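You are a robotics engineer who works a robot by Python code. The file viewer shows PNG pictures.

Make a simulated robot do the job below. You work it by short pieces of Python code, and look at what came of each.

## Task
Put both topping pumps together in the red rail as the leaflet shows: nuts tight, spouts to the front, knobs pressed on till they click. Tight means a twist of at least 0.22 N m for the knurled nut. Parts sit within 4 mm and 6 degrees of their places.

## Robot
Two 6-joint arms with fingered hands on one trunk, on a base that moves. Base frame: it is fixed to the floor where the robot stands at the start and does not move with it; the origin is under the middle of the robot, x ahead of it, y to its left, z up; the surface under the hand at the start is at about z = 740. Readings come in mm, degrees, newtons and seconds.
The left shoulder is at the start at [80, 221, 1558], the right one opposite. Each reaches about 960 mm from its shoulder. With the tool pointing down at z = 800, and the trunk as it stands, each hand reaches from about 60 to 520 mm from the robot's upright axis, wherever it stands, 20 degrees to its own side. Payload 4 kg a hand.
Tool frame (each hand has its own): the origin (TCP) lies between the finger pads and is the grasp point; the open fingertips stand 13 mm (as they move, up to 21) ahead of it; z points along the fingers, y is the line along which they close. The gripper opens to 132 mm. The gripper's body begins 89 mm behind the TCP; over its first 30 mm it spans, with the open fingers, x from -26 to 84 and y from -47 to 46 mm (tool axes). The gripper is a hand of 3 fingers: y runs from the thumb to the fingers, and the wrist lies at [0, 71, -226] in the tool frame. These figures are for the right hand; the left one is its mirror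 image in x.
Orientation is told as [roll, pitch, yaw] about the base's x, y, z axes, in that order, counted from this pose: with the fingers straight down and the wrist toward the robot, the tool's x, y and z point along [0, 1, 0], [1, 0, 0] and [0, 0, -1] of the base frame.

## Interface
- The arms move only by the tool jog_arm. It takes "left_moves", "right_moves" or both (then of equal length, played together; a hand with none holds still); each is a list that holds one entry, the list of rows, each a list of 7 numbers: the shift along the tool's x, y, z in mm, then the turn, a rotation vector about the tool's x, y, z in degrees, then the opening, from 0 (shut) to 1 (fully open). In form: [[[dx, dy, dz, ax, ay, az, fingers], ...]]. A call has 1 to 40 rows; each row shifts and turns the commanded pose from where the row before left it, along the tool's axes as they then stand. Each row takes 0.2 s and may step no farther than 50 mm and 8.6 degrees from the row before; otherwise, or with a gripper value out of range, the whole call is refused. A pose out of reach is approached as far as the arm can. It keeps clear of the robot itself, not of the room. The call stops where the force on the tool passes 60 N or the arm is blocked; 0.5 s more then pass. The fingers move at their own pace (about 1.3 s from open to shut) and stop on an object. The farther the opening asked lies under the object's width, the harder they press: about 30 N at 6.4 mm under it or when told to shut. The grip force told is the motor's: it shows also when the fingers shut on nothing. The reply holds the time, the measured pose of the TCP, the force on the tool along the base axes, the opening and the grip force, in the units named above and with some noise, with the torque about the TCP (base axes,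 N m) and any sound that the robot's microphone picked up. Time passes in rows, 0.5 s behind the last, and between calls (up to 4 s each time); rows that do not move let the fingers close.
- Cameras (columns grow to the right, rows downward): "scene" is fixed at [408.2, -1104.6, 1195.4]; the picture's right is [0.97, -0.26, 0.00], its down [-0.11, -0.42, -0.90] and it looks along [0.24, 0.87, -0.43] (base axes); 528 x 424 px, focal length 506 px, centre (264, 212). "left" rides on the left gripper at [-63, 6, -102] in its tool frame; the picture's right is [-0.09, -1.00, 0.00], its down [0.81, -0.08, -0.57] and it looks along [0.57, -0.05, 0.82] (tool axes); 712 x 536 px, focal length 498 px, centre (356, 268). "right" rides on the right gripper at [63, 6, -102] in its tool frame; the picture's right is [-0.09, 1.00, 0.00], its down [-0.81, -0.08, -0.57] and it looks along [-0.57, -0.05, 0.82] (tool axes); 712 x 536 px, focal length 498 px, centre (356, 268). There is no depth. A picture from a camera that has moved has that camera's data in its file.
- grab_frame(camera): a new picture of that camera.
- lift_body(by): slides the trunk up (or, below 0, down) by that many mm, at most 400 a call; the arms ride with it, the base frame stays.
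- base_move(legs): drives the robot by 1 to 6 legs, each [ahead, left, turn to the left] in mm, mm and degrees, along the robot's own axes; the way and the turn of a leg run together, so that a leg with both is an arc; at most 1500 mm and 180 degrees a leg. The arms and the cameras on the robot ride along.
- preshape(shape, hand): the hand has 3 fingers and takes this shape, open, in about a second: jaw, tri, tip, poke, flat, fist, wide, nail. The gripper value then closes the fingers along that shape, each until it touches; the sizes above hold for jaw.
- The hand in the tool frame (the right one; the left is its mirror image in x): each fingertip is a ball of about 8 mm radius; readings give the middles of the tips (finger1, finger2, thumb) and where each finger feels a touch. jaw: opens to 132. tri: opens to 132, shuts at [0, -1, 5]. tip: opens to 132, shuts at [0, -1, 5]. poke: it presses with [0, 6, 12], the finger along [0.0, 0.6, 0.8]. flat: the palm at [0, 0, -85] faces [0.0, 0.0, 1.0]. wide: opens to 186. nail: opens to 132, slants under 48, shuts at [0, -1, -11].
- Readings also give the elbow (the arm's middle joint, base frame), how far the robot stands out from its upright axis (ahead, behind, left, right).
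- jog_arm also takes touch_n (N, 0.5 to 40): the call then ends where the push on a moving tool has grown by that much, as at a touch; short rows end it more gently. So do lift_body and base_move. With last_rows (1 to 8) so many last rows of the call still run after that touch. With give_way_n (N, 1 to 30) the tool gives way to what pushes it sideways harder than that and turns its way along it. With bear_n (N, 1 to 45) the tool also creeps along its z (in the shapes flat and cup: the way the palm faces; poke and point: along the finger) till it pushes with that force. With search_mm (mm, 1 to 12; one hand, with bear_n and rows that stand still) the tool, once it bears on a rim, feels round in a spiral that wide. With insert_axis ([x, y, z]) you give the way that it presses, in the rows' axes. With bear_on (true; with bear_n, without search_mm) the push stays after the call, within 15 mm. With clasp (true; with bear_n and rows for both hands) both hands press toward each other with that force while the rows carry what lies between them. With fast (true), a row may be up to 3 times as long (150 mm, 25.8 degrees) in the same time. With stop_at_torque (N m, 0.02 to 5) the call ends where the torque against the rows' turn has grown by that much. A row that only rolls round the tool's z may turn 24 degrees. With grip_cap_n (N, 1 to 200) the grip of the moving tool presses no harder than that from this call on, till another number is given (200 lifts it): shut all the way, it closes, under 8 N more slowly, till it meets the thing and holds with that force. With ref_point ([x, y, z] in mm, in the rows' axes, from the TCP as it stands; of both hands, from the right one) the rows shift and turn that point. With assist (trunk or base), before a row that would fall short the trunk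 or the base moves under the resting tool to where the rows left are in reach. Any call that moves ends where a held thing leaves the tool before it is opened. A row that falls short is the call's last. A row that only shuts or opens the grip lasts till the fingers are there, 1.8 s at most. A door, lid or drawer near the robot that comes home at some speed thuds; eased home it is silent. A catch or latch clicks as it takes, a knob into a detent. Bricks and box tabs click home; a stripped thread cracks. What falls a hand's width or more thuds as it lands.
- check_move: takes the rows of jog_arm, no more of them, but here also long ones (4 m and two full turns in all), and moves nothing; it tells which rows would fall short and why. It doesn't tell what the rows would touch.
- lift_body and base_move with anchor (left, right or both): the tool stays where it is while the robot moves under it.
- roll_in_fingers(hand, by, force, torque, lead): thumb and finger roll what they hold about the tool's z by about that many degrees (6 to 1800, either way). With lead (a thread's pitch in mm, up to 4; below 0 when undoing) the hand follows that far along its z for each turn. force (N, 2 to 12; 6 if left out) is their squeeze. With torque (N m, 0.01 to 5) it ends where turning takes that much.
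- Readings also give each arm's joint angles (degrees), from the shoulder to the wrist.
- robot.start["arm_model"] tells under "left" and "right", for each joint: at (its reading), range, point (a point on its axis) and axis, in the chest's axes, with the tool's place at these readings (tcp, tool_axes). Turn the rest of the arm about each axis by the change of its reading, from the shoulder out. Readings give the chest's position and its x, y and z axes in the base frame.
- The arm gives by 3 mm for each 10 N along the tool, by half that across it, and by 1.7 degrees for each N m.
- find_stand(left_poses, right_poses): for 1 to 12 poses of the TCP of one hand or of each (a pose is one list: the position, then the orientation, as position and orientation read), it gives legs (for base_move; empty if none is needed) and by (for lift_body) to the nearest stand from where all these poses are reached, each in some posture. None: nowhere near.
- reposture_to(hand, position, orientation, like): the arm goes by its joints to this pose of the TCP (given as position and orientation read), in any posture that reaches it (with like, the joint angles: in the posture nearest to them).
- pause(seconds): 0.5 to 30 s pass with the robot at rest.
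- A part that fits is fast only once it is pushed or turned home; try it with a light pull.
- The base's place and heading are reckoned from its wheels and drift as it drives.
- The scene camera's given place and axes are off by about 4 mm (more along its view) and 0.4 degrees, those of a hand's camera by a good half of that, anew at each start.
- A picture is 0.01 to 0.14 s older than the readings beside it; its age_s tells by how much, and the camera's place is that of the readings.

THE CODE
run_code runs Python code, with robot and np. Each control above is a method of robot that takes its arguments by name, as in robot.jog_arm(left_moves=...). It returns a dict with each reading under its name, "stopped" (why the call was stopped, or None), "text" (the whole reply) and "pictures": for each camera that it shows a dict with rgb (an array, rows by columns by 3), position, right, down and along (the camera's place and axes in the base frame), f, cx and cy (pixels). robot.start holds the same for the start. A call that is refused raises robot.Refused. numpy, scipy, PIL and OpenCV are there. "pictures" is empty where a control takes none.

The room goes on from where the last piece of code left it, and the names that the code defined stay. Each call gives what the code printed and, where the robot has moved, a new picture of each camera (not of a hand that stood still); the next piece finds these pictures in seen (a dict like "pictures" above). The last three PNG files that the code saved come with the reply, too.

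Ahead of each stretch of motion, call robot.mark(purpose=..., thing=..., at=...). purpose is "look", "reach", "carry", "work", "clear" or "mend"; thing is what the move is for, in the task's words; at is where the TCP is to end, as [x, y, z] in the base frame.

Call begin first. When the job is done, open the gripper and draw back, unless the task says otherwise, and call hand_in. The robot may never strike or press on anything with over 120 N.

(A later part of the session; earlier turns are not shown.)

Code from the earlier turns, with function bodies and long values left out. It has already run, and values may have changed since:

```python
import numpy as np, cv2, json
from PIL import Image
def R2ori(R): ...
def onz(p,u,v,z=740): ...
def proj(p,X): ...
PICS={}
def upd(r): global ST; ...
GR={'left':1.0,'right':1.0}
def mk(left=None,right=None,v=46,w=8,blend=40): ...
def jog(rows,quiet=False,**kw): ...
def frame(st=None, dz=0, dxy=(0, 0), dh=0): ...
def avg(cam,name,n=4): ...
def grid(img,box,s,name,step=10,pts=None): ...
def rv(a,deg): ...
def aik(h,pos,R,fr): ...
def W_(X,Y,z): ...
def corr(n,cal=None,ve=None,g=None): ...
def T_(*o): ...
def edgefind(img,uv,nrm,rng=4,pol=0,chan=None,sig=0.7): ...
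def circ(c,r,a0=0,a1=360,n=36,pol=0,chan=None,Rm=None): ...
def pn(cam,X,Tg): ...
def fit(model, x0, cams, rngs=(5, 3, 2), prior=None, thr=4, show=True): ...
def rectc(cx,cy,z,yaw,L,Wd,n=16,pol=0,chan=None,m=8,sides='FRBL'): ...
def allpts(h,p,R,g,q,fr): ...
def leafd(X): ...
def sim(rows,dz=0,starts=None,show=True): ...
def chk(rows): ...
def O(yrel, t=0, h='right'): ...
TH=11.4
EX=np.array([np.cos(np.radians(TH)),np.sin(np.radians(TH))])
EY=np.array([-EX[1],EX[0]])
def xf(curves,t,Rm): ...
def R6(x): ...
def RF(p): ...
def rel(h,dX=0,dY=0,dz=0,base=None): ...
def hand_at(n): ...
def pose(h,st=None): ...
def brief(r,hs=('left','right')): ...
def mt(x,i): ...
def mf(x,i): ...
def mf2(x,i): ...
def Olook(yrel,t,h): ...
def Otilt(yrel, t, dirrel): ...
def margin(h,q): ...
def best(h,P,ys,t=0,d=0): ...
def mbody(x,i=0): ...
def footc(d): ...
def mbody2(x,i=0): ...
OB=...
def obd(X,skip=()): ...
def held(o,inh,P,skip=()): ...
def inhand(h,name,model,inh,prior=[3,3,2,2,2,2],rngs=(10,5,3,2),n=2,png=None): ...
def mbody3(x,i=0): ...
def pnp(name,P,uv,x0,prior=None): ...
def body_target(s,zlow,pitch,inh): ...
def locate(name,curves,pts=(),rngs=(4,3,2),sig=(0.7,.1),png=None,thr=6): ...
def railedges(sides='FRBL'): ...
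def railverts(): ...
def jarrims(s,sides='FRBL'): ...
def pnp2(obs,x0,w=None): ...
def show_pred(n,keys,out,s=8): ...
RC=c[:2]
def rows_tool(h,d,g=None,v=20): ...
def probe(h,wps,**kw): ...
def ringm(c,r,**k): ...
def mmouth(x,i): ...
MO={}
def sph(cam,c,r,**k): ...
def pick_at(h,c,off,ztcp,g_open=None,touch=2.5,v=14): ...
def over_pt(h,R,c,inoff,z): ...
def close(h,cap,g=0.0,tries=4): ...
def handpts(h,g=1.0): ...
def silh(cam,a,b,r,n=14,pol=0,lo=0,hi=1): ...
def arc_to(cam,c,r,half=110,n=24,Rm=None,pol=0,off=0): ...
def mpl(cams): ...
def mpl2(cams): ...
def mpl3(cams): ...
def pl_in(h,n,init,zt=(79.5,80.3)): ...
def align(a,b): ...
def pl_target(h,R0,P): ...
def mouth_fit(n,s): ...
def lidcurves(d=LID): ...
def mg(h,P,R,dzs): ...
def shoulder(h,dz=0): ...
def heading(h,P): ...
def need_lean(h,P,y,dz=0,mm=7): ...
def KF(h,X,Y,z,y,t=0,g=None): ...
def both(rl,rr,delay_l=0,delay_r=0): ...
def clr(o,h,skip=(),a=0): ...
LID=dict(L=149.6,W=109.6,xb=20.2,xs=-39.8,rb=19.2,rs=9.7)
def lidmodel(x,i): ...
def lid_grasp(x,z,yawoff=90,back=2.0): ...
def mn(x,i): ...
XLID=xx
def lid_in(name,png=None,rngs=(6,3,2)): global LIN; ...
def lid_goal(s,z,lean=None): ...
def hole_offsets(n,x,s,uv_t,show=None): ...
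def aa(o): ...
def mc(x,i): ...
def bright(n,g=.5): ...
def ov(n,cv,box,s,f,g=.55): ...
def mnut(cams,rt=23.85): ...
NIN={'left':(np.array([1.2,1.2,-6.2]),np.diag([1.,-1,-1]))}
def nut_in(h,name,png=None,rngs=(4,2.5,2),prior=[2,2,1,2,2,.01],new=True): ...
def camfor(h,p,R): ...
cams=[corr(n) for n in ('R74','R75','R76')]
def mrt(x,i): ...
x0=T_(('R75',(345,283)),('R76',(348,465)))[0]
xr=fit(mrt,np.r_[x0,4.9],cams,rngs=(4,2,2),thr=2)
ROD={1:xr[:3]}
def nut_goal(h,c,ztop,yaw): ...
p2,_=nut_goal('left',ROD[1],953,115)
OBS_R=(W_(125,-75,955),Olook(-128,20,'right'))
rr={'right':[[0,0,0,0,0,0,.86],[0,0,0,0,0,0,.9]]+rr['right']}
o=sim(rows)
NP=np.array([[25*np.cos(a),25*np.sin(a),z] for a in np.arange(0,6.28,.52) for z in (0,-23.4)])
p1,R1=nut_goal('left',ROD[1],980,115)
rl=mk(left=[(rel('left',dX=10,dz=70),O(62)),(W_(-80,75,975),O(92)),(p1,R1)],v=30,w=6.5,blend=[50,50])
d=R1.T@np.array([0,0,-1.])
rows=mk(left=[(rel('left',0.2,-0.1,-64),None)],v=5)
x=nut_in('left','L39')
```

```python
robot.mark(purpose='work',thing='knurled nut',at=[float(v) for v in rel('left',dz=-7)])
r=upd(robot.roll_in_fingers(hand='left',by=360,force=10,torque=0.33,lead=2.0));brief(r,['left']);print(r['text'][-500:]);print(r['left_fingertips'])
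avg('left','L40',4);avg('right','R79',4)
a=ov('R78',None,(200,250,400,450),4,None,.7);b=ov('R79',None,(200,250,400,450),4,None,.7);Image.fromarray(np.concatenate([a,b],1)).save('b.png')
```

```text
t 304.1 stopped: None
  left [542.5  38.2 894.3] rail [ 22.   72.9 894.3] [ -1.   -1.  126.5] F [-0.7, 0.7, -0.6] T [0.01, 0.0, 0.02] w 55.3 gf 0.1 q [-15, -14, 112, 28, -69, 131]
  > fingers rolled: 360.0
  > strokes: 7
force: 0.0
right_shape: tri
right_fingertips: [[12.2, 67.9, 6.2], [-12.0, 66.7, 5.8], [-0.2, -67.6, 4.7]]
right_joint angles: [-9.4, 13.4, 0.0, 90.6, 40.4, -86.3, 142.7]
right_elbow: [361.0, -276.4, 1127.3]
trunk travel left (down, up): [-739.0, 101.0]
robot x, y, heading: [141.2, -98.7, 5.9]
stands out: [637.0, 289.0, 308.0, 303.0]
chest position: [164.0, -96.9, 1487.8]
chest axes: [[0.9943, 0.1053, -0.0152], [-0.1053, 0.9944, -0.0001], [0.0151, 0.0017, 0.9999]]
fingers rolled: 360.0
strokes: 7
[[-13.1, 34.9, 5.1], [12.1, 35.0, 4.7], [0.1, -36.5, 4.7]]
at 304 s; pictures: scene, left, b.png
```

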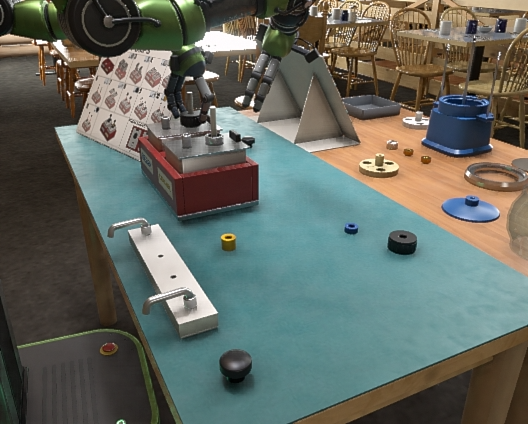

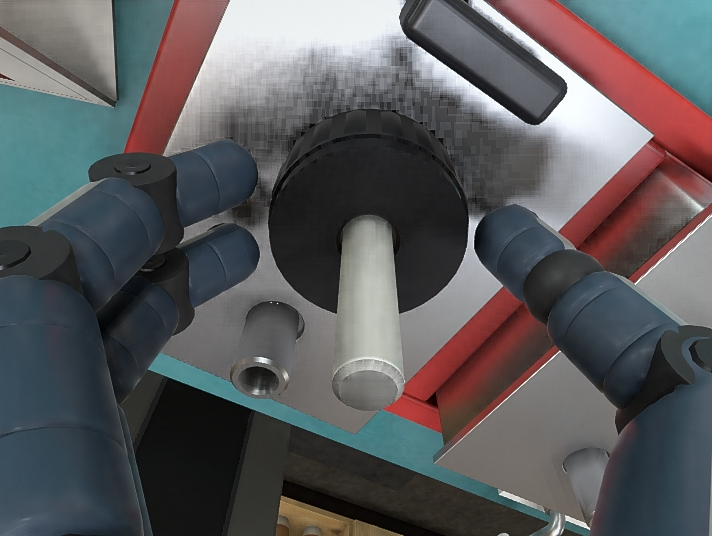

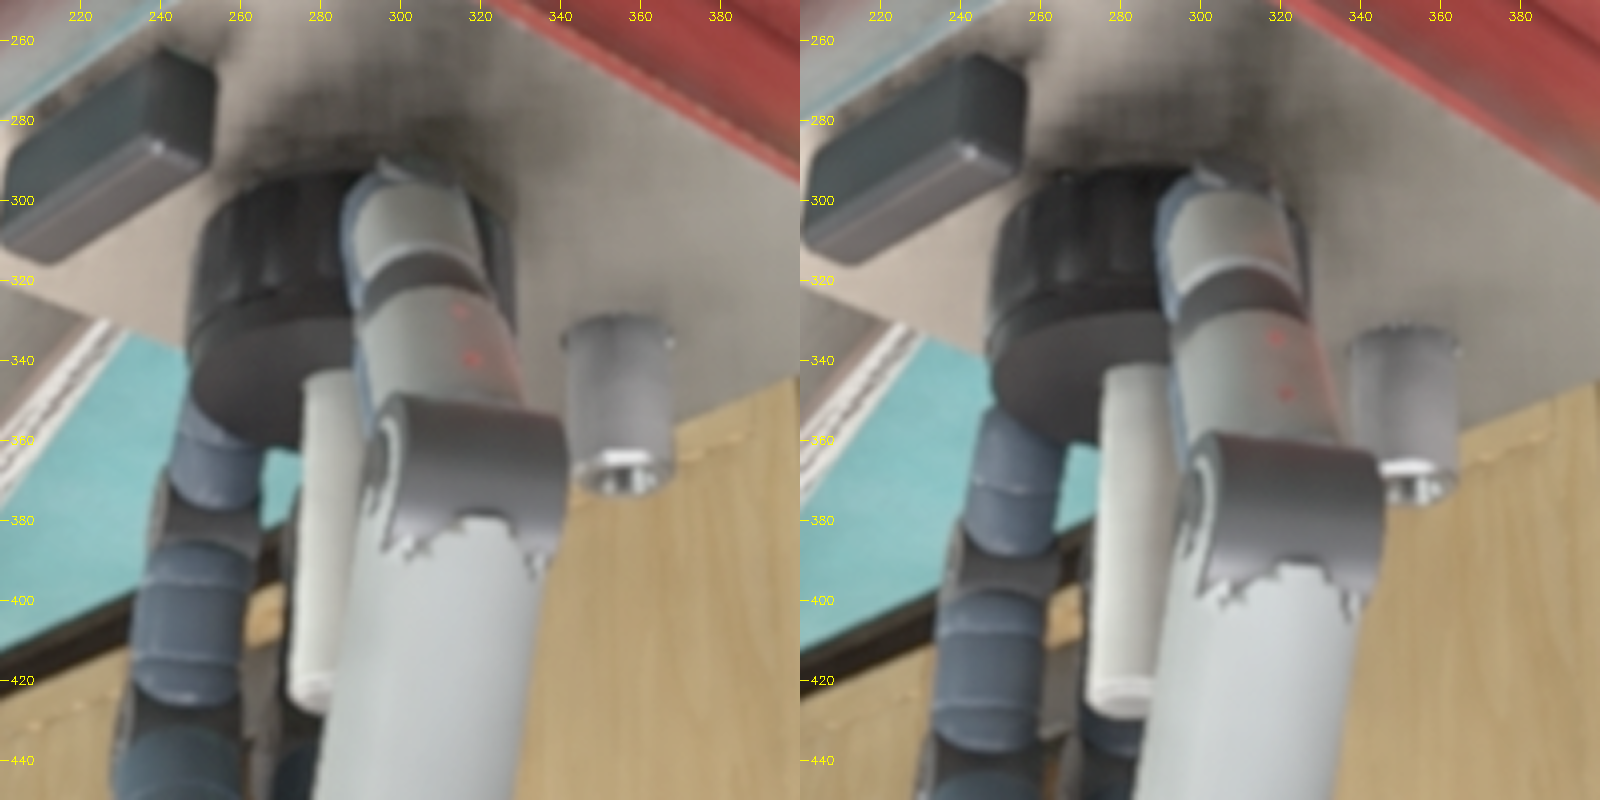

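```python
def nut_meas(n,c0,png=None,box=(235,90,485,345)):
    cam=corr(n);m=mnut([cam]);x=fit(m,np.r_[c0,0,0,0],[cam],rngs=(8,4,2,2),prior=[3,3,4,1,1,.01],thr=2.5,show=False)
    if png: ov(n,m(x,0),box,4,png)
    return x
for n,c in (('L39',W_(24.3,68.4,898)),('L40',W_(23.5,69.5,897))):
    x=nut_meas(n,c,'a.png');cam=corr(n)
    uv={'L39':(359.5,411),'L40':(367,387)}[n]
    xr=fit(lambda y,i:[circ(np.array(y[:3]),4.66,n=24)],onz(cam,*uv,944.7),[cam],rngs=(4,2),thr=2,prior=[5,5,3],show=False)
    uv={'L39':(262,388),'L40':(260,379)}[n]
    xt=fit(lambda y,i:[circ(np.array(y[:3]),6.0,n=20,pol=1),arc_to(cam,np.array(y[:3]),8.1,180,24,pol=0)],onz(cam,*uv,894.5),[cam],rngs=(3,2),thr=2,prior=[5,5,.3],show=False)
    print(n,'nut',RF(x[:3]),x[3:5].round(1),'rod',RF(xr),'tube',RF(xt),'tcp',RF(hand_at(n)[0]))
# shift of picture parts in the fixed right camera
def shift(a,b,box):
    x0,y0,x1,y1=box;A=cv2.cvtColor(PICS[a]['rgb'],cv2.COLOR_RGB2GRAY).astype(np.float32);B=cv2.cvtColor(PICS[b]['rgb'],cv2.COLOR_RGB2GRAY).astype(np.float32)
    W=np.array([[1,0,x0],[0,1,y0]],np.float32)
    try: cc,W=cv2.findTransformECC(A[y0:y1,x0:x1].copy(),B,W,cv2.MOTION_TRANSLATION,(3,200,1e-5),None,3);return (W[:,2]-[x0,y0]).round(2),round(cc,3)
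    except Exception as e: return None
for k,b in dict(tube=(335,322,372,380),handle=(195,258,250,322),nuttop=(252,322,284,356),nutbot=(250,285,284,312),rail=(150,170,230,260),lidR=(440,160,545,250)).items(): print(k,shift('R78','R79',b))
c=corr('R79');P0=W_(23.5,69.5,897);print([(proj(c,P0+d)-proj(c,P0)).round(2) for d in (np.r_[EX,0],np.r_[EY,0],[0,0,1])])
```

```text
L39 nut [ 24.3  68.4 898.1] [-0.   0.3] rod [ 25.5  69.3 944.8] tube [-33.4  68.8 894.5] tcp [ 25.5  67.9 891.5]
L40 nut [ 23.   71.9 895.6] [0.9 2.5] rod [ 24.3  73.5 945. ] tube [-36.8  75.  894.4] tcp [ 22.   72.9 894.3]
tube (array([-3.4,  2.6]), 0.795)
handle (array([0.8, 0.8]), 0.984)
nuttop (array([-0.5, -1.2]), 0.994)
nutbot (array([ 1.2, -0.6]), 0.945)
rail (array([0.2, 0.1]), 0.992)
lidR (array([ 0.2, -0.3]), 0.997)
[array([-1.3, -0.5]), array([-1.1,  0.6]), array([-0.1,  1.5])]
at 304 s; pictures: a.png
```

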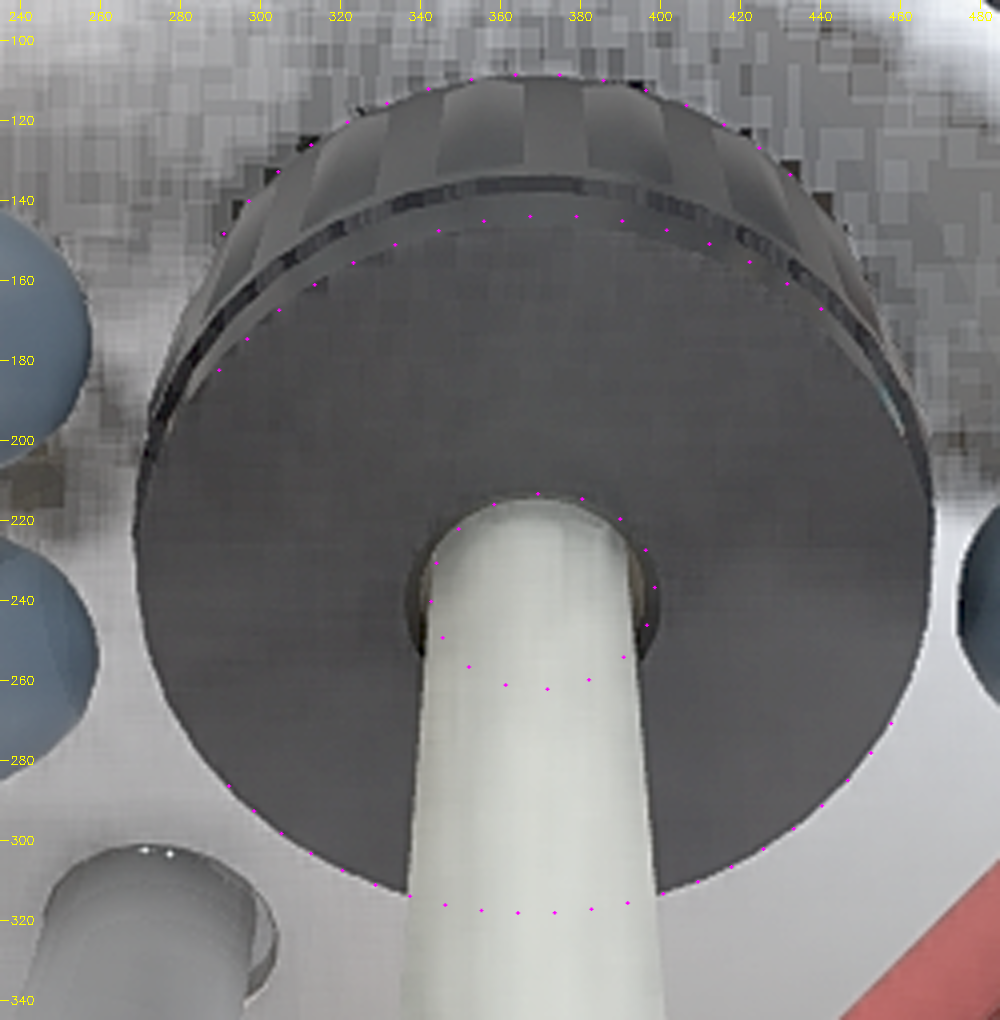

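```python
grid(bright('R59',.6),(300,335,450,425),7,'a.png',10)
cam=corr('R59');xl=fit(lidmodel,XLID,[cam],prior=[5,5,3,.2,.2,3],show=False);Rl=R6(xl)
for uv,z in (((318,360),0),((429,351),0),((315.5,392),17),((433,387),17),((317,414),17),((433,407),17),((315.5,392),18),((317,414),18)):
    print(uv,z,(Rl.T@(onz(cam,*uv,xl[2]+z)-xl[:3])).round(1))
def fine_clear(h,p,R,g,s,lidz=867.7):
    X=allpts(h,p,R,g,None,None);c=MO[s][:3];Rb=rv([0,0,1],MO[s][3]-180);Q=(X[:,:3]-np.r_[c[:2],0])@Rb
    dh=np.sqrt(np.maximum(0,np.maximum(37-Q[:,0],Q[:,0]-50))**2+np.maximum(0,abs(Q[:,1])-20.5)**2+np.maximum(0,Q[:,2]-lidz-18)**2)-X[:,3]
    dt=np.hypot(np.maximum(0,np.hypot(Q[:,0]+60,Q[:,1])-9),np.maximum(0,Q[:,2]-895))-X[:,3]
    return round(dh.min(),1),round(dt.min(),1)
for y in (30,40,50,60,70,120,130,140,145,150):
    p=np.r_[MO[1][:2],887];q=aik('left',p,O(y),frame());print(y,fine_clear('left',p,O(y),.44,1),round(margin('left',q)),round(leafd(allpts('left',p,O(y),.44,q,frame()))))
```

```text
(318, 360) 0 [ 62.7 -19.3  -0. ]
(429, 351) 0 [62.1 19.9 -0. ]
(315.5, 392) 17 [ 59.8 -18.7  17. ]
(433, 387) 17 [61.1 19.1 17. ]
(317, 414) 17 [ 70.8 -19.7  17. ]
(433, 407) 17 [70.9 19.  17. ]
(315.5, 392) 18 [ 58.7 -18.5  18. ]
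(317, 414) 18 [ 69.5 -19.5  18. ]
30 (np.float64(-9.0), np.float64(12.5)) -6 95
40 (np.float64(-8.2), np.float64(19.6)) -1 88
50 (np.float64(-5.1), np.float64(26.9)) 5 83
60 (np.float64(0.6), np.float64(34.1)) 11 79
70 (np.float64(7.3), np.float64(40.5)) 17 78
120 (np.float64(13.1), np.float64(22.8)) 36 81
130 (np.float64(6.6), np.float64(15.7)) 24 86
140 (np.float64(0.5), np.float64(8.1)) 11 80
145 (np.float64(-2.1), np.float64(4.6)) 3 78
150 (np.float64(-4.0), np.float64(1.4)) -4 76
at 304 s; pictures: a.png
```

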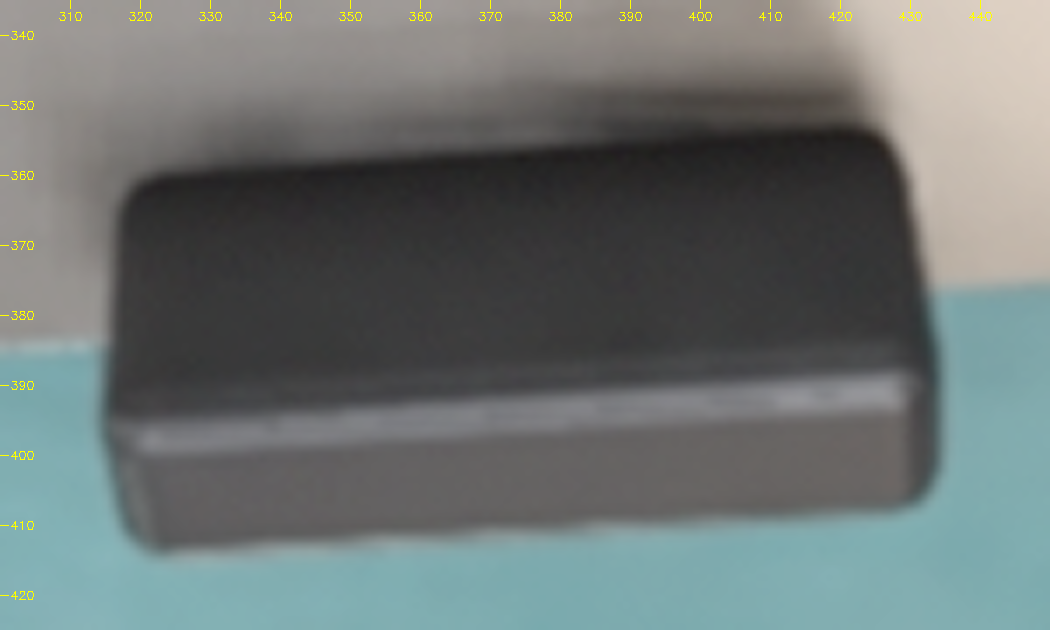

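```python
GR['left']=0.43
x=nut_meas('L40',W_(23,71.9,896));t,R=hand_at('L40')
cam=corr('L40');m=mnut([cam]);x=fit(m,np.r_[x[:3],0,0,0],[cam],rngs=(3,2),prior=[3,3,4,.2,.2,.01],thr=2.5);print(RF(x[:3]))
p=np.r_[x[:2],x[2]-6.0]-O(138)@[0.3,0.6,0]
rows=mk(left=[(p,O(138),.46)],v=10,w=8)
for r_ in rows['left']: r_[6]=.46
r=jog(rows);avg('left','L41',4)
def nut_rel(h,n,c0,png=None):
    cam=corr(n);m=mnut([cam]);x=fit(m,np.r_[c0,0,0,0],[cam],rngs=(8,4,2,2),prior=[3,3,4,.2,.2,.01],thr=2.5,show=False)
    t,R=hand_at(n);o=R.T@(x[:3]-t);print(n,'nut',RF(x[:3]),'in tool',o)
    if png: ov(n,m(x,0),(235,90,485,345),4,png)
    return x[:3],o
NC,o_=nut_rel('left','L41',x[:3],'a.png')
```

```text
fit [544.52  38.91 897.03  -1.16   2.34   0.  ] n 48 med 0.2
[ 24.2  73.2 897. ]
t 305.5 stopped: None
  left [545.7  38.3 891.3] rail [ 25.2  72.4 891.3] [  0.    0.1 149.3] F [-0.5, -0.2, 0.8] T [-0.01, -0.03, 0.0] w 60.6 gf 0.0 q [-18, -16, 113, 14, -59, 158]
  > left_touch: [-, -, [-7.7, -41.7, 4.3]]
L41 nut [ 23.6  74.1 896.1] in tool [-0.1  2.4 -4.8]
at 306 s; pictures: scene, left, a.png
```

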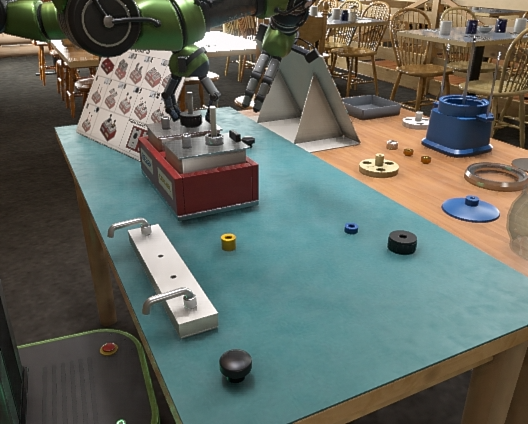

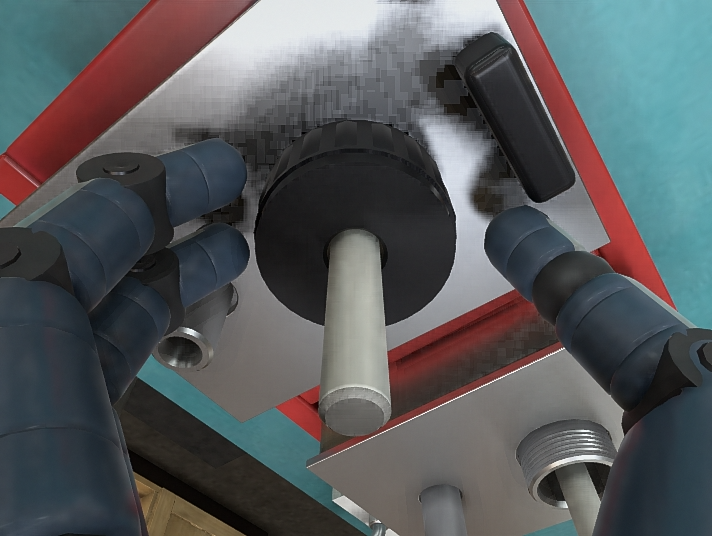

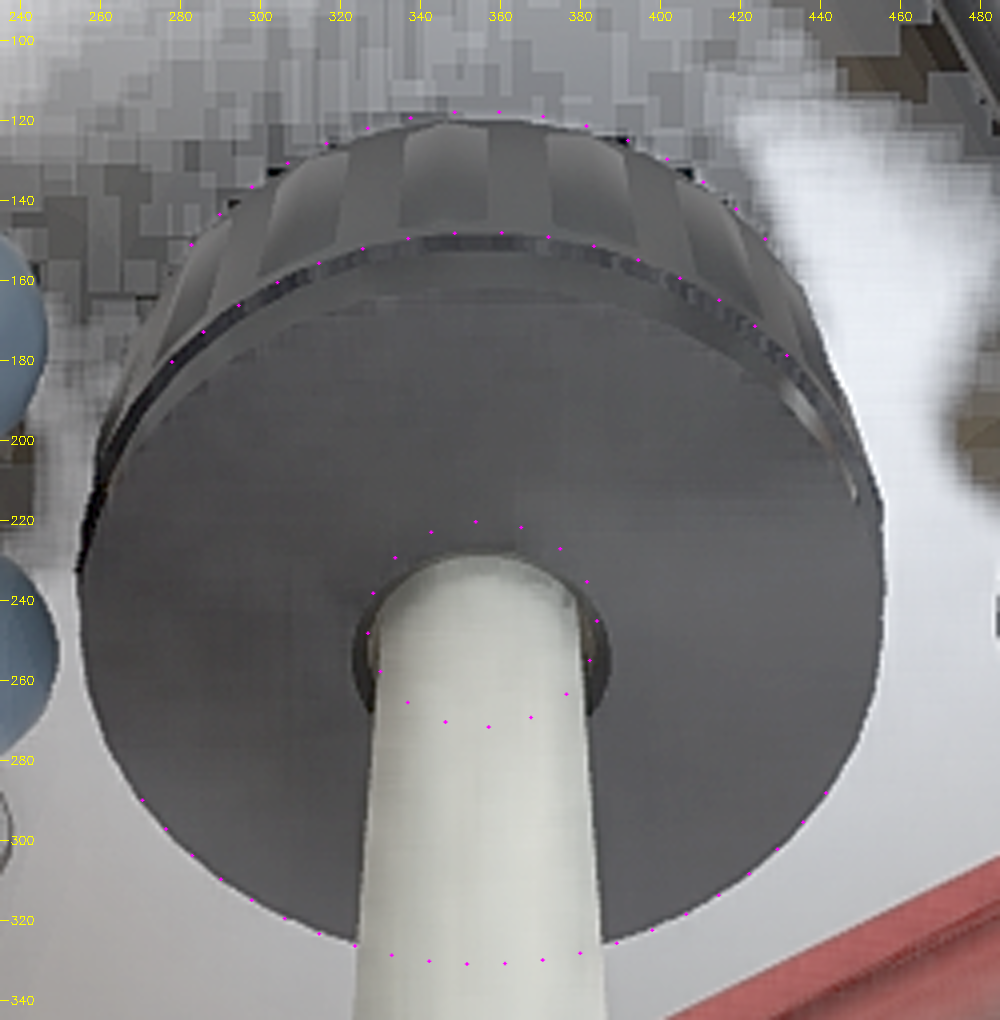

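```python
x37=fit(mnut([corr('L37')]),np.r_[W_(-154,61,870.8),0,.4,0],[corr('L37')],rngs=(2,2),prior=[2,2,1,2,2,.01],thr=2.5);cam=corr('L37')
y=fit(lambda y,i:[arc_to(cam,x37[:3]-R6(x37)[:,2]*y[0],25.15,45,16,R6(x37),pol=1)],[4.5],[cam],rngs=(3,2),thr=2);ZB=y[0]
def mnut(cams,rt=23.85):
    def m(x,i):
        c=cams[i];Rm=R6(x);p=np.array(x[:3]);ax=Rm[:,2]
        return [arc_to(c,p,rt,28,12,Rm,off=180-48),arc_to(c,p,rt,28,12,Rm,off=180+48),arc_to(c,p,rt,45,16,Rm),arc_to(c,p-ax*ZB,25.15,50,16,Rm,pol=1),arc_to(c,p-ax*23.4,25.15,48,16,Rm),arc_to(c,p-ax*.9,6.8,60,10,Rm)]
    return m
def nut_rel(h,n,c0,png=None,tilt=.3,tr=(0,0)):
    cam=corr(n);m=mnut([cam]);res=[]
    for dx in (-2,0,2):
        t,R=hand_at(n);x0=np.r_[c0+R[:,0]*dx,*tr,0]
        x=fit(m,x0,[cam],rngs=(5,3,2),prior=[3,3,4,tilt,tilt,.01],thr=2.0,show=False);sc=0
        for X,Tg,pol,ch in m(x,0):
            uv,nn=pn(cam,X,Tg);o_,s_=edgefind(cam['rgb'],uv,nn,1,pol,ch);sc+=np.sqrt(s_).sum()
        res.append((sc,x))
    x=max(res,key=lambda a:a[0])[1];o=R.T@(x[:3]-t);print(n,'nut',RF(x[:3]),x[3:5].round(1),'in tool',o,[round(a[0]) for a in res])
    if png: ov(n,m(x,0),(235,90,485,345),4,png)
    return x[:3],o
nut_rel('left','L39',W_(24.3,68.4,898));nut_rel('left','L40',W_(23.5,72.5,896.5),'b.png');NC,o_=nut_rel('left','L41',W_(22.5,73.5,896),'a.png')
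```

```text
fit [372.29  -8.3  870.77  -0.04   0.43   0.  ] n 70 med 0.13
fit [4.08] n 15 med 0.19
L39 nut [ 24.3  68.4 898.2] [-0.1  0.2] in tool [ 0.9  1.  -6.6] [352, 435, 388]
L40 nut [ 22.4  72.3 895.6] [-0.   0.2] in tool [-0.1 -0.7 -1.2] [357, 446, 446]
L41 nut [ 22.   72.1 895.3] [-0.3  0.2] in tool [ 2.4  2.2 -4. ] [370, 444, 444]
at 306 s; pictures: b.png, a.png
```

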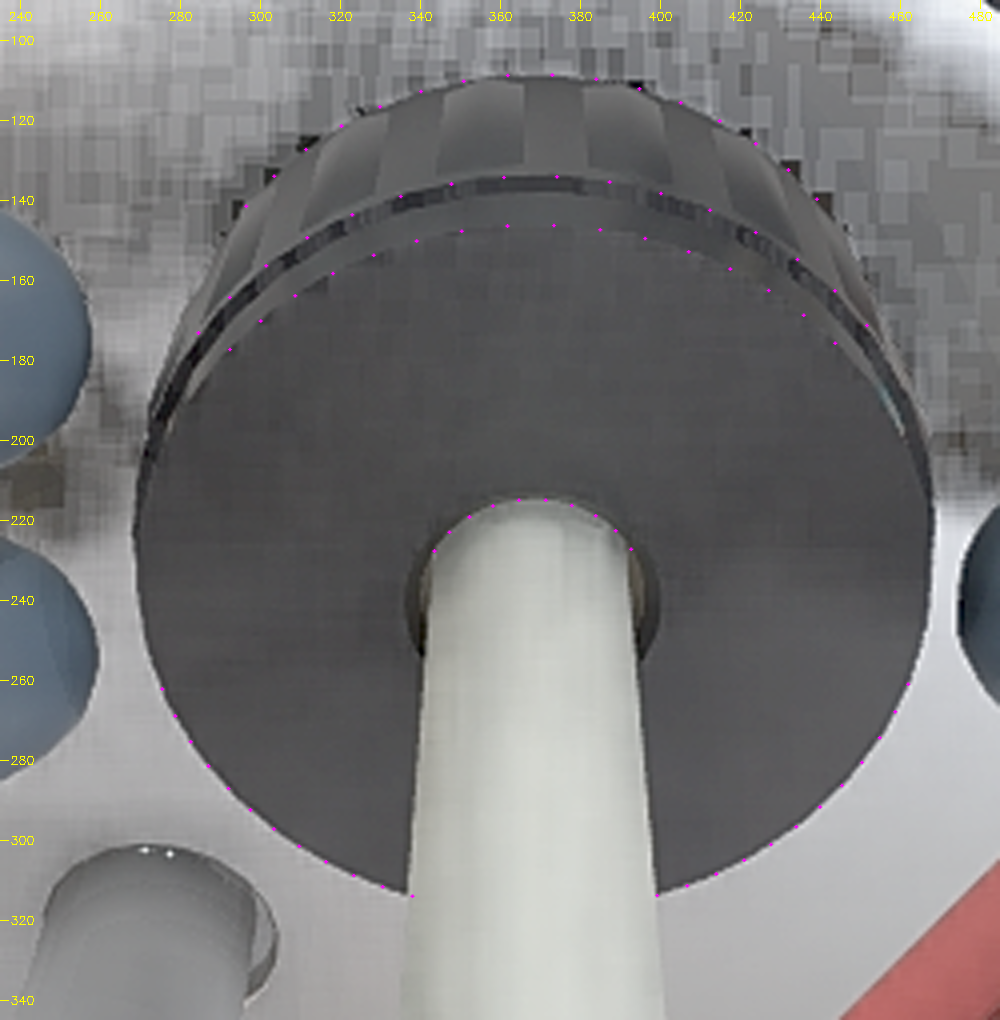

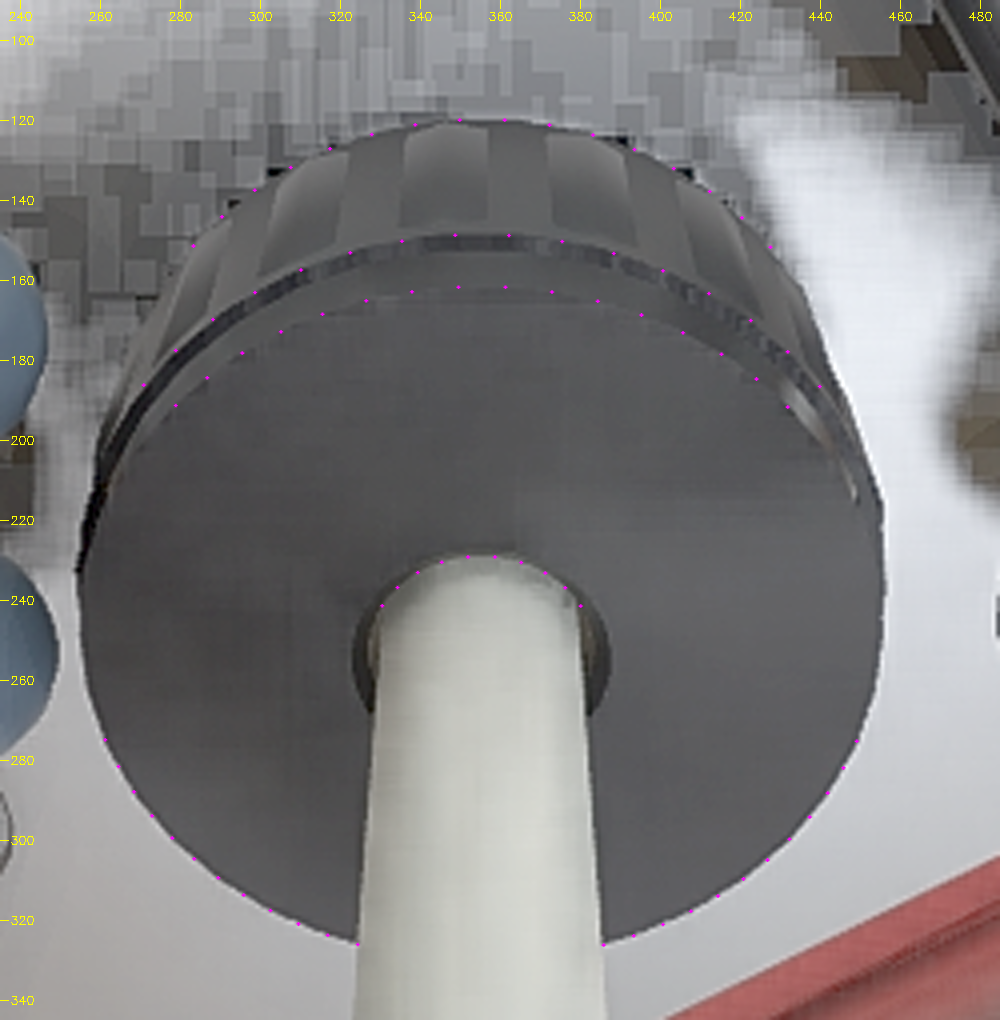

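```python
def stroke(h,corr_,ang=76,n=6,cap=8,tq=0.3,g=.24,pre=None):
    rows=[]
    if corr_ is not None: rows.append([*[float(v) for v in corr_],0,0,0,GR[h] if pre is None else pre])
    rows.append([0,0,0,0,0,0,g]);w=np.ones(n);w[0]=.7;w[-1]=.6;w=w/w.sum()*ang
    rows+=[[0,0,0,0,0,float(a),g] for a in w]
    return jog({h:rows},grip_cap_n=cap,stop_at_torque=tq)
r=stroke('left',(2.0,1.6,2.2),pre=.42)
avg('left','L42',3);NC,o_=nut_rel('left','L42',NC)
```

```text
t 308.4 stopped: None
  left [541.9  38.1 888.3] rail [ 21.5  72.9 888.3] [-0.1 -0.  73.3] F [1.8, -0.8, -0.1] T [0.04, -0.04, 0.01] w 44.1 gf 8.0 q [-10, -5, 103, 40, -103, 85]
  > left_touch: [[-9.9, 22.5, 5.5], [10.7, 21.5, 5.3], [1.6, -26.4, 4.2]]
L42 nut [ 20.6  72.4 895.1] [0.1 0.3] in tool [ 0.5 -0.9 -6.9] [310, 438, 438]
at 308 s; pictures: scene, left
```

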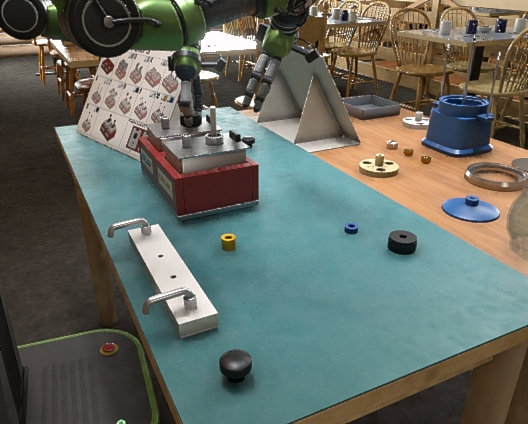

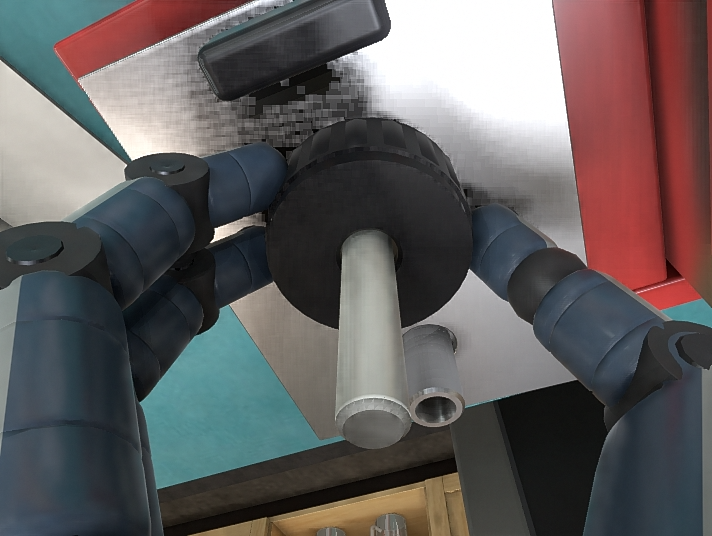

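```python
def restroke(h,back,ang,dz=0.55,lat=(0,0),n=6,cap=8,tq=0.3,g=.24,go_=.42):
    rows=[[0,0,0,0,0,0,go_]]
    wb=np.array([.8,1,1,.7]);wb=wb/wb.sum()*back
    rows+=[[0,0,0,0,0,-float(a),go_] for a in wb]
    if abs(dz)+abs(lat[0])+abs(lat[1])>0: rows.append([float(lat[0]),float(lat[1]),float(dz),0,0,0,g+.06])
    rows.append([0,0,0,0,0,0,g]);w=np.ones(n);w[0]=.7;w[-1]=.6;w=w/w.sum()*ang
    rows+=[[0,0,0,0,0,float(a),g] for a in w]
    return jog({h:rows},grip_cap_n=cap,stop_at_torque=tq,quiet=True)
def yawrel(h): return (R2ori(pose(h)[1])[2]-TH+180)%360-180
k=43
for i in range(4):
    y0=yawrel('left');r=restroke('left',134-y0,69,dz=0.55)
    avg('left',f'L{k}',3);NC,o_=nut_rel('left',f'L{k}',NC);k+=1
    print('   t',r['t'],r['stopped'],'yaw',round(yawrel('left'),1),'F',r['left_force'],'T',r['left_torque'],[l for l in r['text'].split('\n') if 'sound' in l or 'left_touch' in l])
    if r['stopped'] or np.linalg.norm(r['left_force'])>8 or NC[2]<892.3: break
```

```text
L43 nut [ 20.3  71.9 895.3] [0.2 0.3] in tool [ 1.1  0.1 -6.6] [336, 426, 396]
   t 313.2 None yaw 65.1 F [0.0, -2.6, 0.0] T [-0.04, 0.02, 0.06] ['left_touch: [[-7.9, 23.1, 5.4], [7.4, 24.2, 5.1], [0.2, -23.7, 3.5]]']
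L44 nut [ 21.4  72.3 894.4] [0.1 0.3] in tool [ 1.3  0.  -6.9] [435, 435, 231]
   t 318.3 None yaw 64.6 F [0.5, -1.1, 0.4] T [0.0, -0.02, 0.06] ['left_touch: [[-8.3, 23.3, 4.5], [8.9, 22.6, 4.7], [-1.1, -24.5, 3.9]]']
L45 nut [ 19.9  71.6 894.1] [0.1 0.3] in tool [ 1.4  0.3 -6.9] [337, 445, 445]
   t 323.3 None yaw 65.2 F [0.0, -1.5, 0.8] T [-0.02, -0.02, 0.03] ['left_touch: [[-10.1, 22.8, 5.3], [9.6, 22.9, 5.9], [1.8, -23.2, 3.5]]']
L46 nut [ 20.3  72.5 893.4] [0.  0.3] in tool [ 1.   0.3 -7.3] [377, 435, 256]
   t 328.3 None yaw 65.4 F [-0.9, -1.8, 0.4] T [0.0, -0.02, 0.03] ['left_touch: [[-8.7, 23.2, 4.1], [9.8, 24.1, 4.6], [-0.2, -23.5, 3.6]]']
at 328 s; pictures: scene, left
```

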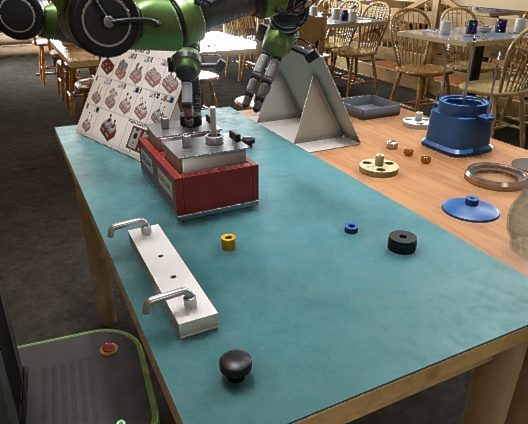

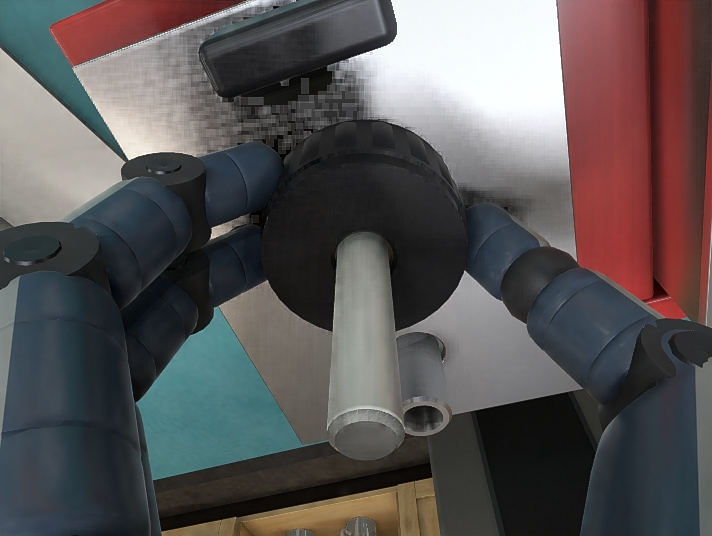

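```python
for i in range(8):
    y0=yawrel('left');r=restroke('left',134-y0,69,dz=0.35,n=8,tq=0.22)
    avg('left',f'L{k}',3);NC,o_=nut_rel('left',f'L{k}',NC);k+=1
    print('   t',r['t'],r['stopped'],'yaw',round(yawrel('left'),1),'F',r['left_force'],'T',r['left_torque'],[l for l in r['text'].split('\n') if 'sound' in l or 'left_touch' in l])
    if r['stopped'] or np.linalg.norm(r['left_force'])>8 or r['left_torque'][2]>.12: break
avg('right','R80',4)
a=ov('R79',None,(200,250,400,450),4,None,.7);b=ov('R80',None,(200,250,400,450),4,None,.7);Image.fromarray(np.concatenate([a,b],1)).save('b.png')
```

```text
L47 nut [ 21.6  73.  893. ] [0.1 0.2] in tool [ 1.1  0.5 -8. ] [425, 427, 229]
   t 333.7 None yaw 64.8 F [0.1, -2.0, 0.2] T [0.0, 0.0, 0.05] ['left_touch: [[-7.9, 24.0, 4.7], [8.5, 23.5, 4.7], [-0.4, -22.4, 3.6]]']
L48 nut [ 21.6  72.2 892.9] [0.2 0.4] in tool [-0.1  0.5 -7.4] [342, 443, 301]
   t 339.1 None yaw 64.8 F [-2.5, -1.0, 0.4] T [0.01, 0.02, 0.02] ['left_touch: [[-10.0, 22.9, 6.0], [8.7, 22.8, 5.5], [-1.5, -24.3, 4.1]]']
L49 nut [ 21.3  72.7 892.4] [0.3 0.4] in tool [ 0.2  0.4 -7. ] [331, 450, 445]
   t 344.5 None yaw 65.1 F [0.6, 0.5, 0.0] T [0.0, 0.01, 0.07] ['left_touch: [[-8.5, 22.6, 5.2], [11.5, 22.6, 5.2], [0.8, -24.3, 4.1]]']
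L50 nut [ 21.7  72.  892.5] [0.2 0.2] in tool [-0.   0.4 -7.1] [370, 434, 276]
   t 349.7 None yaw 65.3 F [0.2, 0.1, 0.2] T [0.04, 0.01, 0.02] ['left_touch: [[-9.6, 23.0, 5.8], [8.5, 24.1, 4.9], [0.3, -24.1, 3.6]]']
L51 nut [ 21.2  72.2 891.8] [0.2 0.3] in tool [ 0.2  0.5 -6.9] [336, 457, 455]
   t 355.1 None yaw 64.7 F [-1.1, -0.9, -0.4] T [0.02, -0.01, 0.03] ['left_touch: [[-8.8, 24.0, 5.1], [9.3, 22.6, 5.7], [-0.6, -24.3, 3.6]]']
L52 nut [ 20.1  72.4 891. ] [0.1 0.4] in tool [ 0.9  0.1 -6.8] [333, 442, 442]
   t 360.4 None yaw 65.5 F [0.0, -1.4, -0.1] T [0.0, 0.01, 0.28] ['left_touch: [[-8.2, 23.1, 4.1], [8.8, 23.7, 5.1], [-0.1, -24.2, 3.6]]']
at 361 s; pictures: scene, b.png
```

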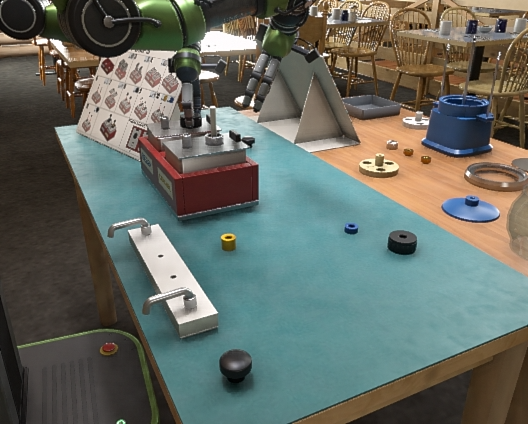

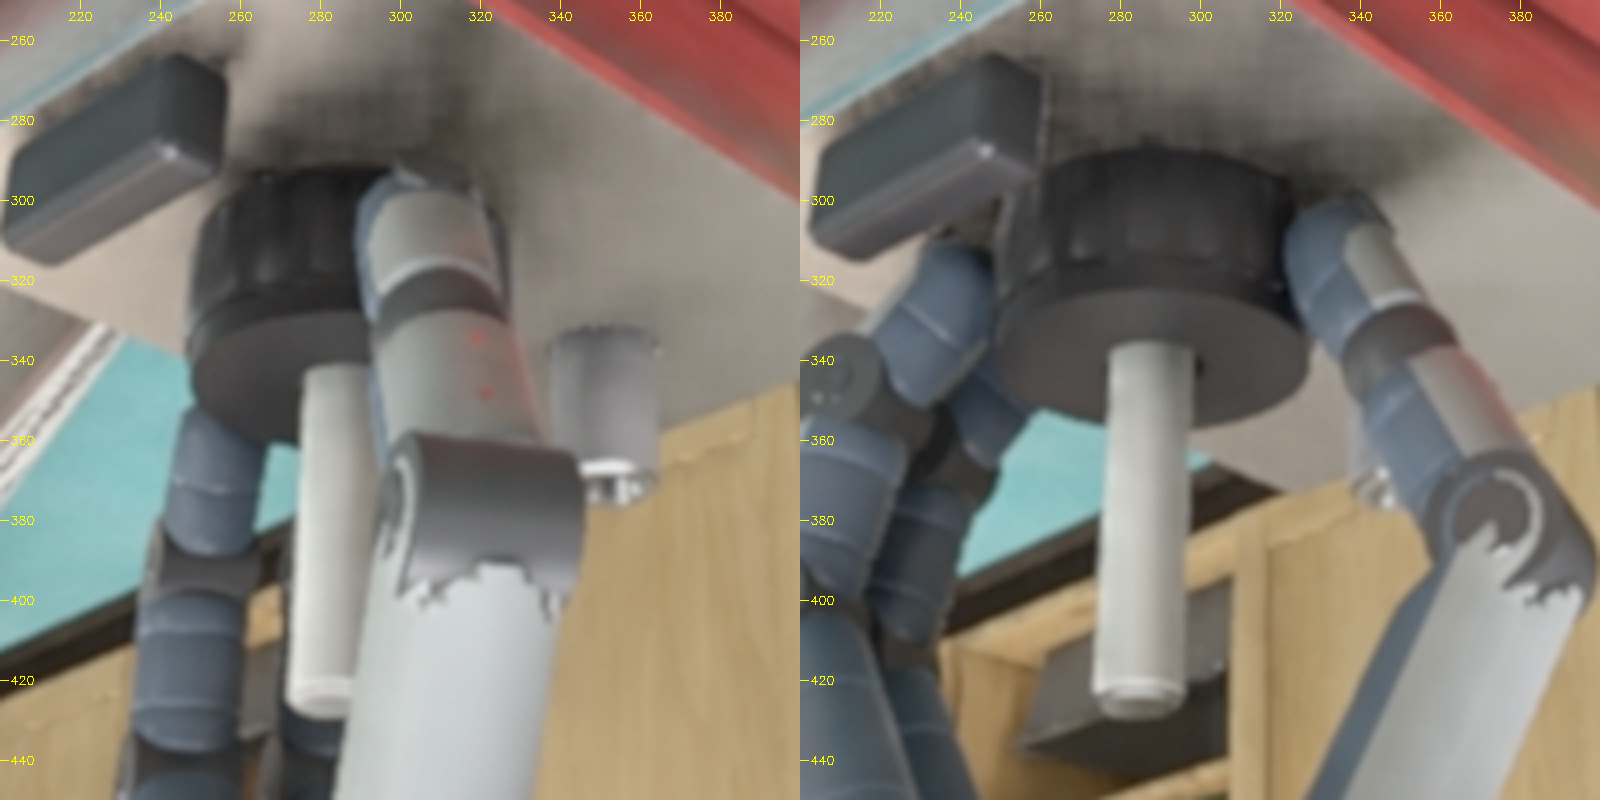

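```python
def tz(n=6,h='left'):
    return np.mean([robot.grab_frame(camera=h).get(h+'_torque',[np.nan]*3) for i in range(n)],0)
g=GR['left'];r=jog({'left':[[0,0,0,0,0,0,g]]+[[0,0,0,0,0,1.0,g]]*3+[[0,0,0,0,0,0,g]]*2},grip_cap_n=14,stop_at_torque=0.12)
print([l for l in r['text'].split('\n') if 'mean' in l or 'sound' in l],yawrel('left'))
```

```text
t 361.8 stopped: None
  left [542.3  36.9 884.8] rail [ 21.6  71.6 884.8] [-0.1 -0.1 74.2] F [-1.8, -2.4, -0.6] T [0.06, 0.02, 0.32] w 42.2 gf 14.0 q [-10, -5, 102, 40, -102, 85]
  > left_touch: [[-9.5, 22.7, 4.7], [9.0, 22.7, 5.2], [-1.0, -23.4, 4.1]]
['left_mean force: [-2.3, -2.12, 0.0]', 'right_mean force: [0.1, 0.93, 0.01]'] 62.75938480617711
at 362 s; pictures: scene
```

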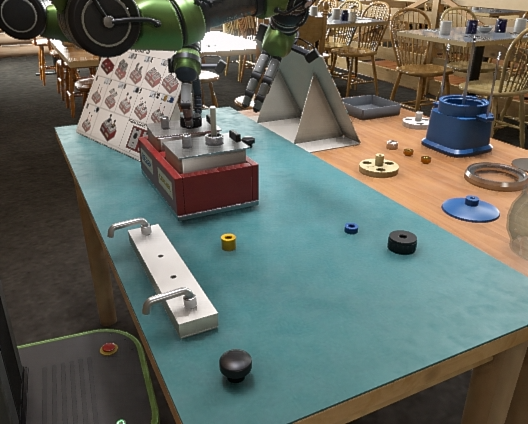

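```python
r=jog({'left':[[0,0,0,0,0,1.5,g]]*2+[[0,0,0,0,0,0,g]]*2},stop_at_torque=0.08)
print([l for l in r['text'].split('\n') if 'mean' in l or 'sound' in l],yawrel('left'))
avg('left',f'L{k}',3);NC,o_=nut_rel('left',f'L{k}',NC);k+=1;avg('right','R81',4)
for kk,b in dict(handle=(200,258,250,305),rail=(150,170,230,260),nut=(262,292,315,335)).items(): print(kk,shift('R80','R81',b),shift('R77','R81',b) if kk=='rail' else '')
```

```text
t 363.0 stopped: None
  left [542.   36.2 884.7] rail [ 21.2  71.  884.7] [ 0.1 -0.2 71.3] F [-1.2, -2.1, 0.0] T [0.03, -0.02, 0.35] w 42.2 gf 14.3 q [-11, -5, 102, 40, -104, 83]
  > left_touch: [[-8.9, 23.2, 5.0], [8.5, 23.2, 5.0], [0.0, -23.7, 3.8]]
['left_mean force: [-1.93, -1.89, -0.03]', 'right_mean force: [-0.09, -0.16, -0.06]'] 59.90578167074244
L53 nut [ 20.4  71.5 891.7] [0.2 0.5] in tool [ 0.9  0.  -7. ] [332, 442, 305]
handle (array([-0.2, -0.1]), 0.997) 
rail (array([-0.1, -0.1]), 0.996) (array([-0.8, -1. ]), 0.978)
nut (array([ 1.6, -0.2]), 0.976)
at 363 s; pictures: scene
```

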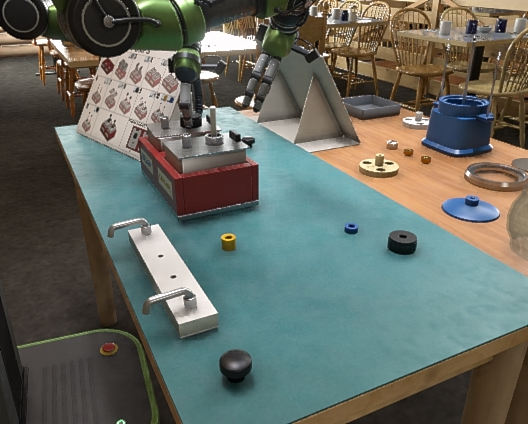

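```python
cam=corr('R81')
def lidedges(x,i): return xf(rectc(0,0,0,0,LID['L'],LID['W'],n=22,m=4),np.array(x[:3]),R6(x))
xl=fit(lidedges,np.r_[W_(1,71.5,867.7),0,0,TH-3],[cam],prior=[3,3,.5,.1,.1,4],rngs=(6,3,2));print('lid L',RF(xl[:3]),xl[5]-TH)
xr_=fit(lidedges,np.r_[W_(1.5,-72,867.7),0,0,TH],[cam],prior=[3,3,.5,.1,.1,4],rngs=(6,3,2));print('lid R',RF(xr_[:3]),xr_[5]-TH)
ov('R81',lidedges(xl,0)+lidedges(xr_,0)+rectc(*RC,833.5,TH,177,289,n=30),(130,0,680,400),2.5,'a.png',.8)
cam=corr('L53');x2=fit(lidedges,xl,[cam],prior=[3,3,.5,.1,.1,4],rngs=(8,4,2));print('lid L by left',RF(x2[:3]),x2[5]-TH)
```

```text
fit [522.04  34.07 867.45  -0.06  -0.32   6.87] n 75 med 0.31
lid L [  1.2  72.9 867.4] -4.53482700249961
fit [ 551.46 -108.51  868.17   -0.36    0.08   11.42] n 60 med 0.12
lid R [  1.8 -72.7 868.2] 0.017315477834483062
fit [522.24  33.88 867.59  -0.05   0.1    7.22] n 57 med 0.13
lid L by left [  1.3  72.7 867.6] -4.176674190821322
at 363 s; pictures: a.png
```

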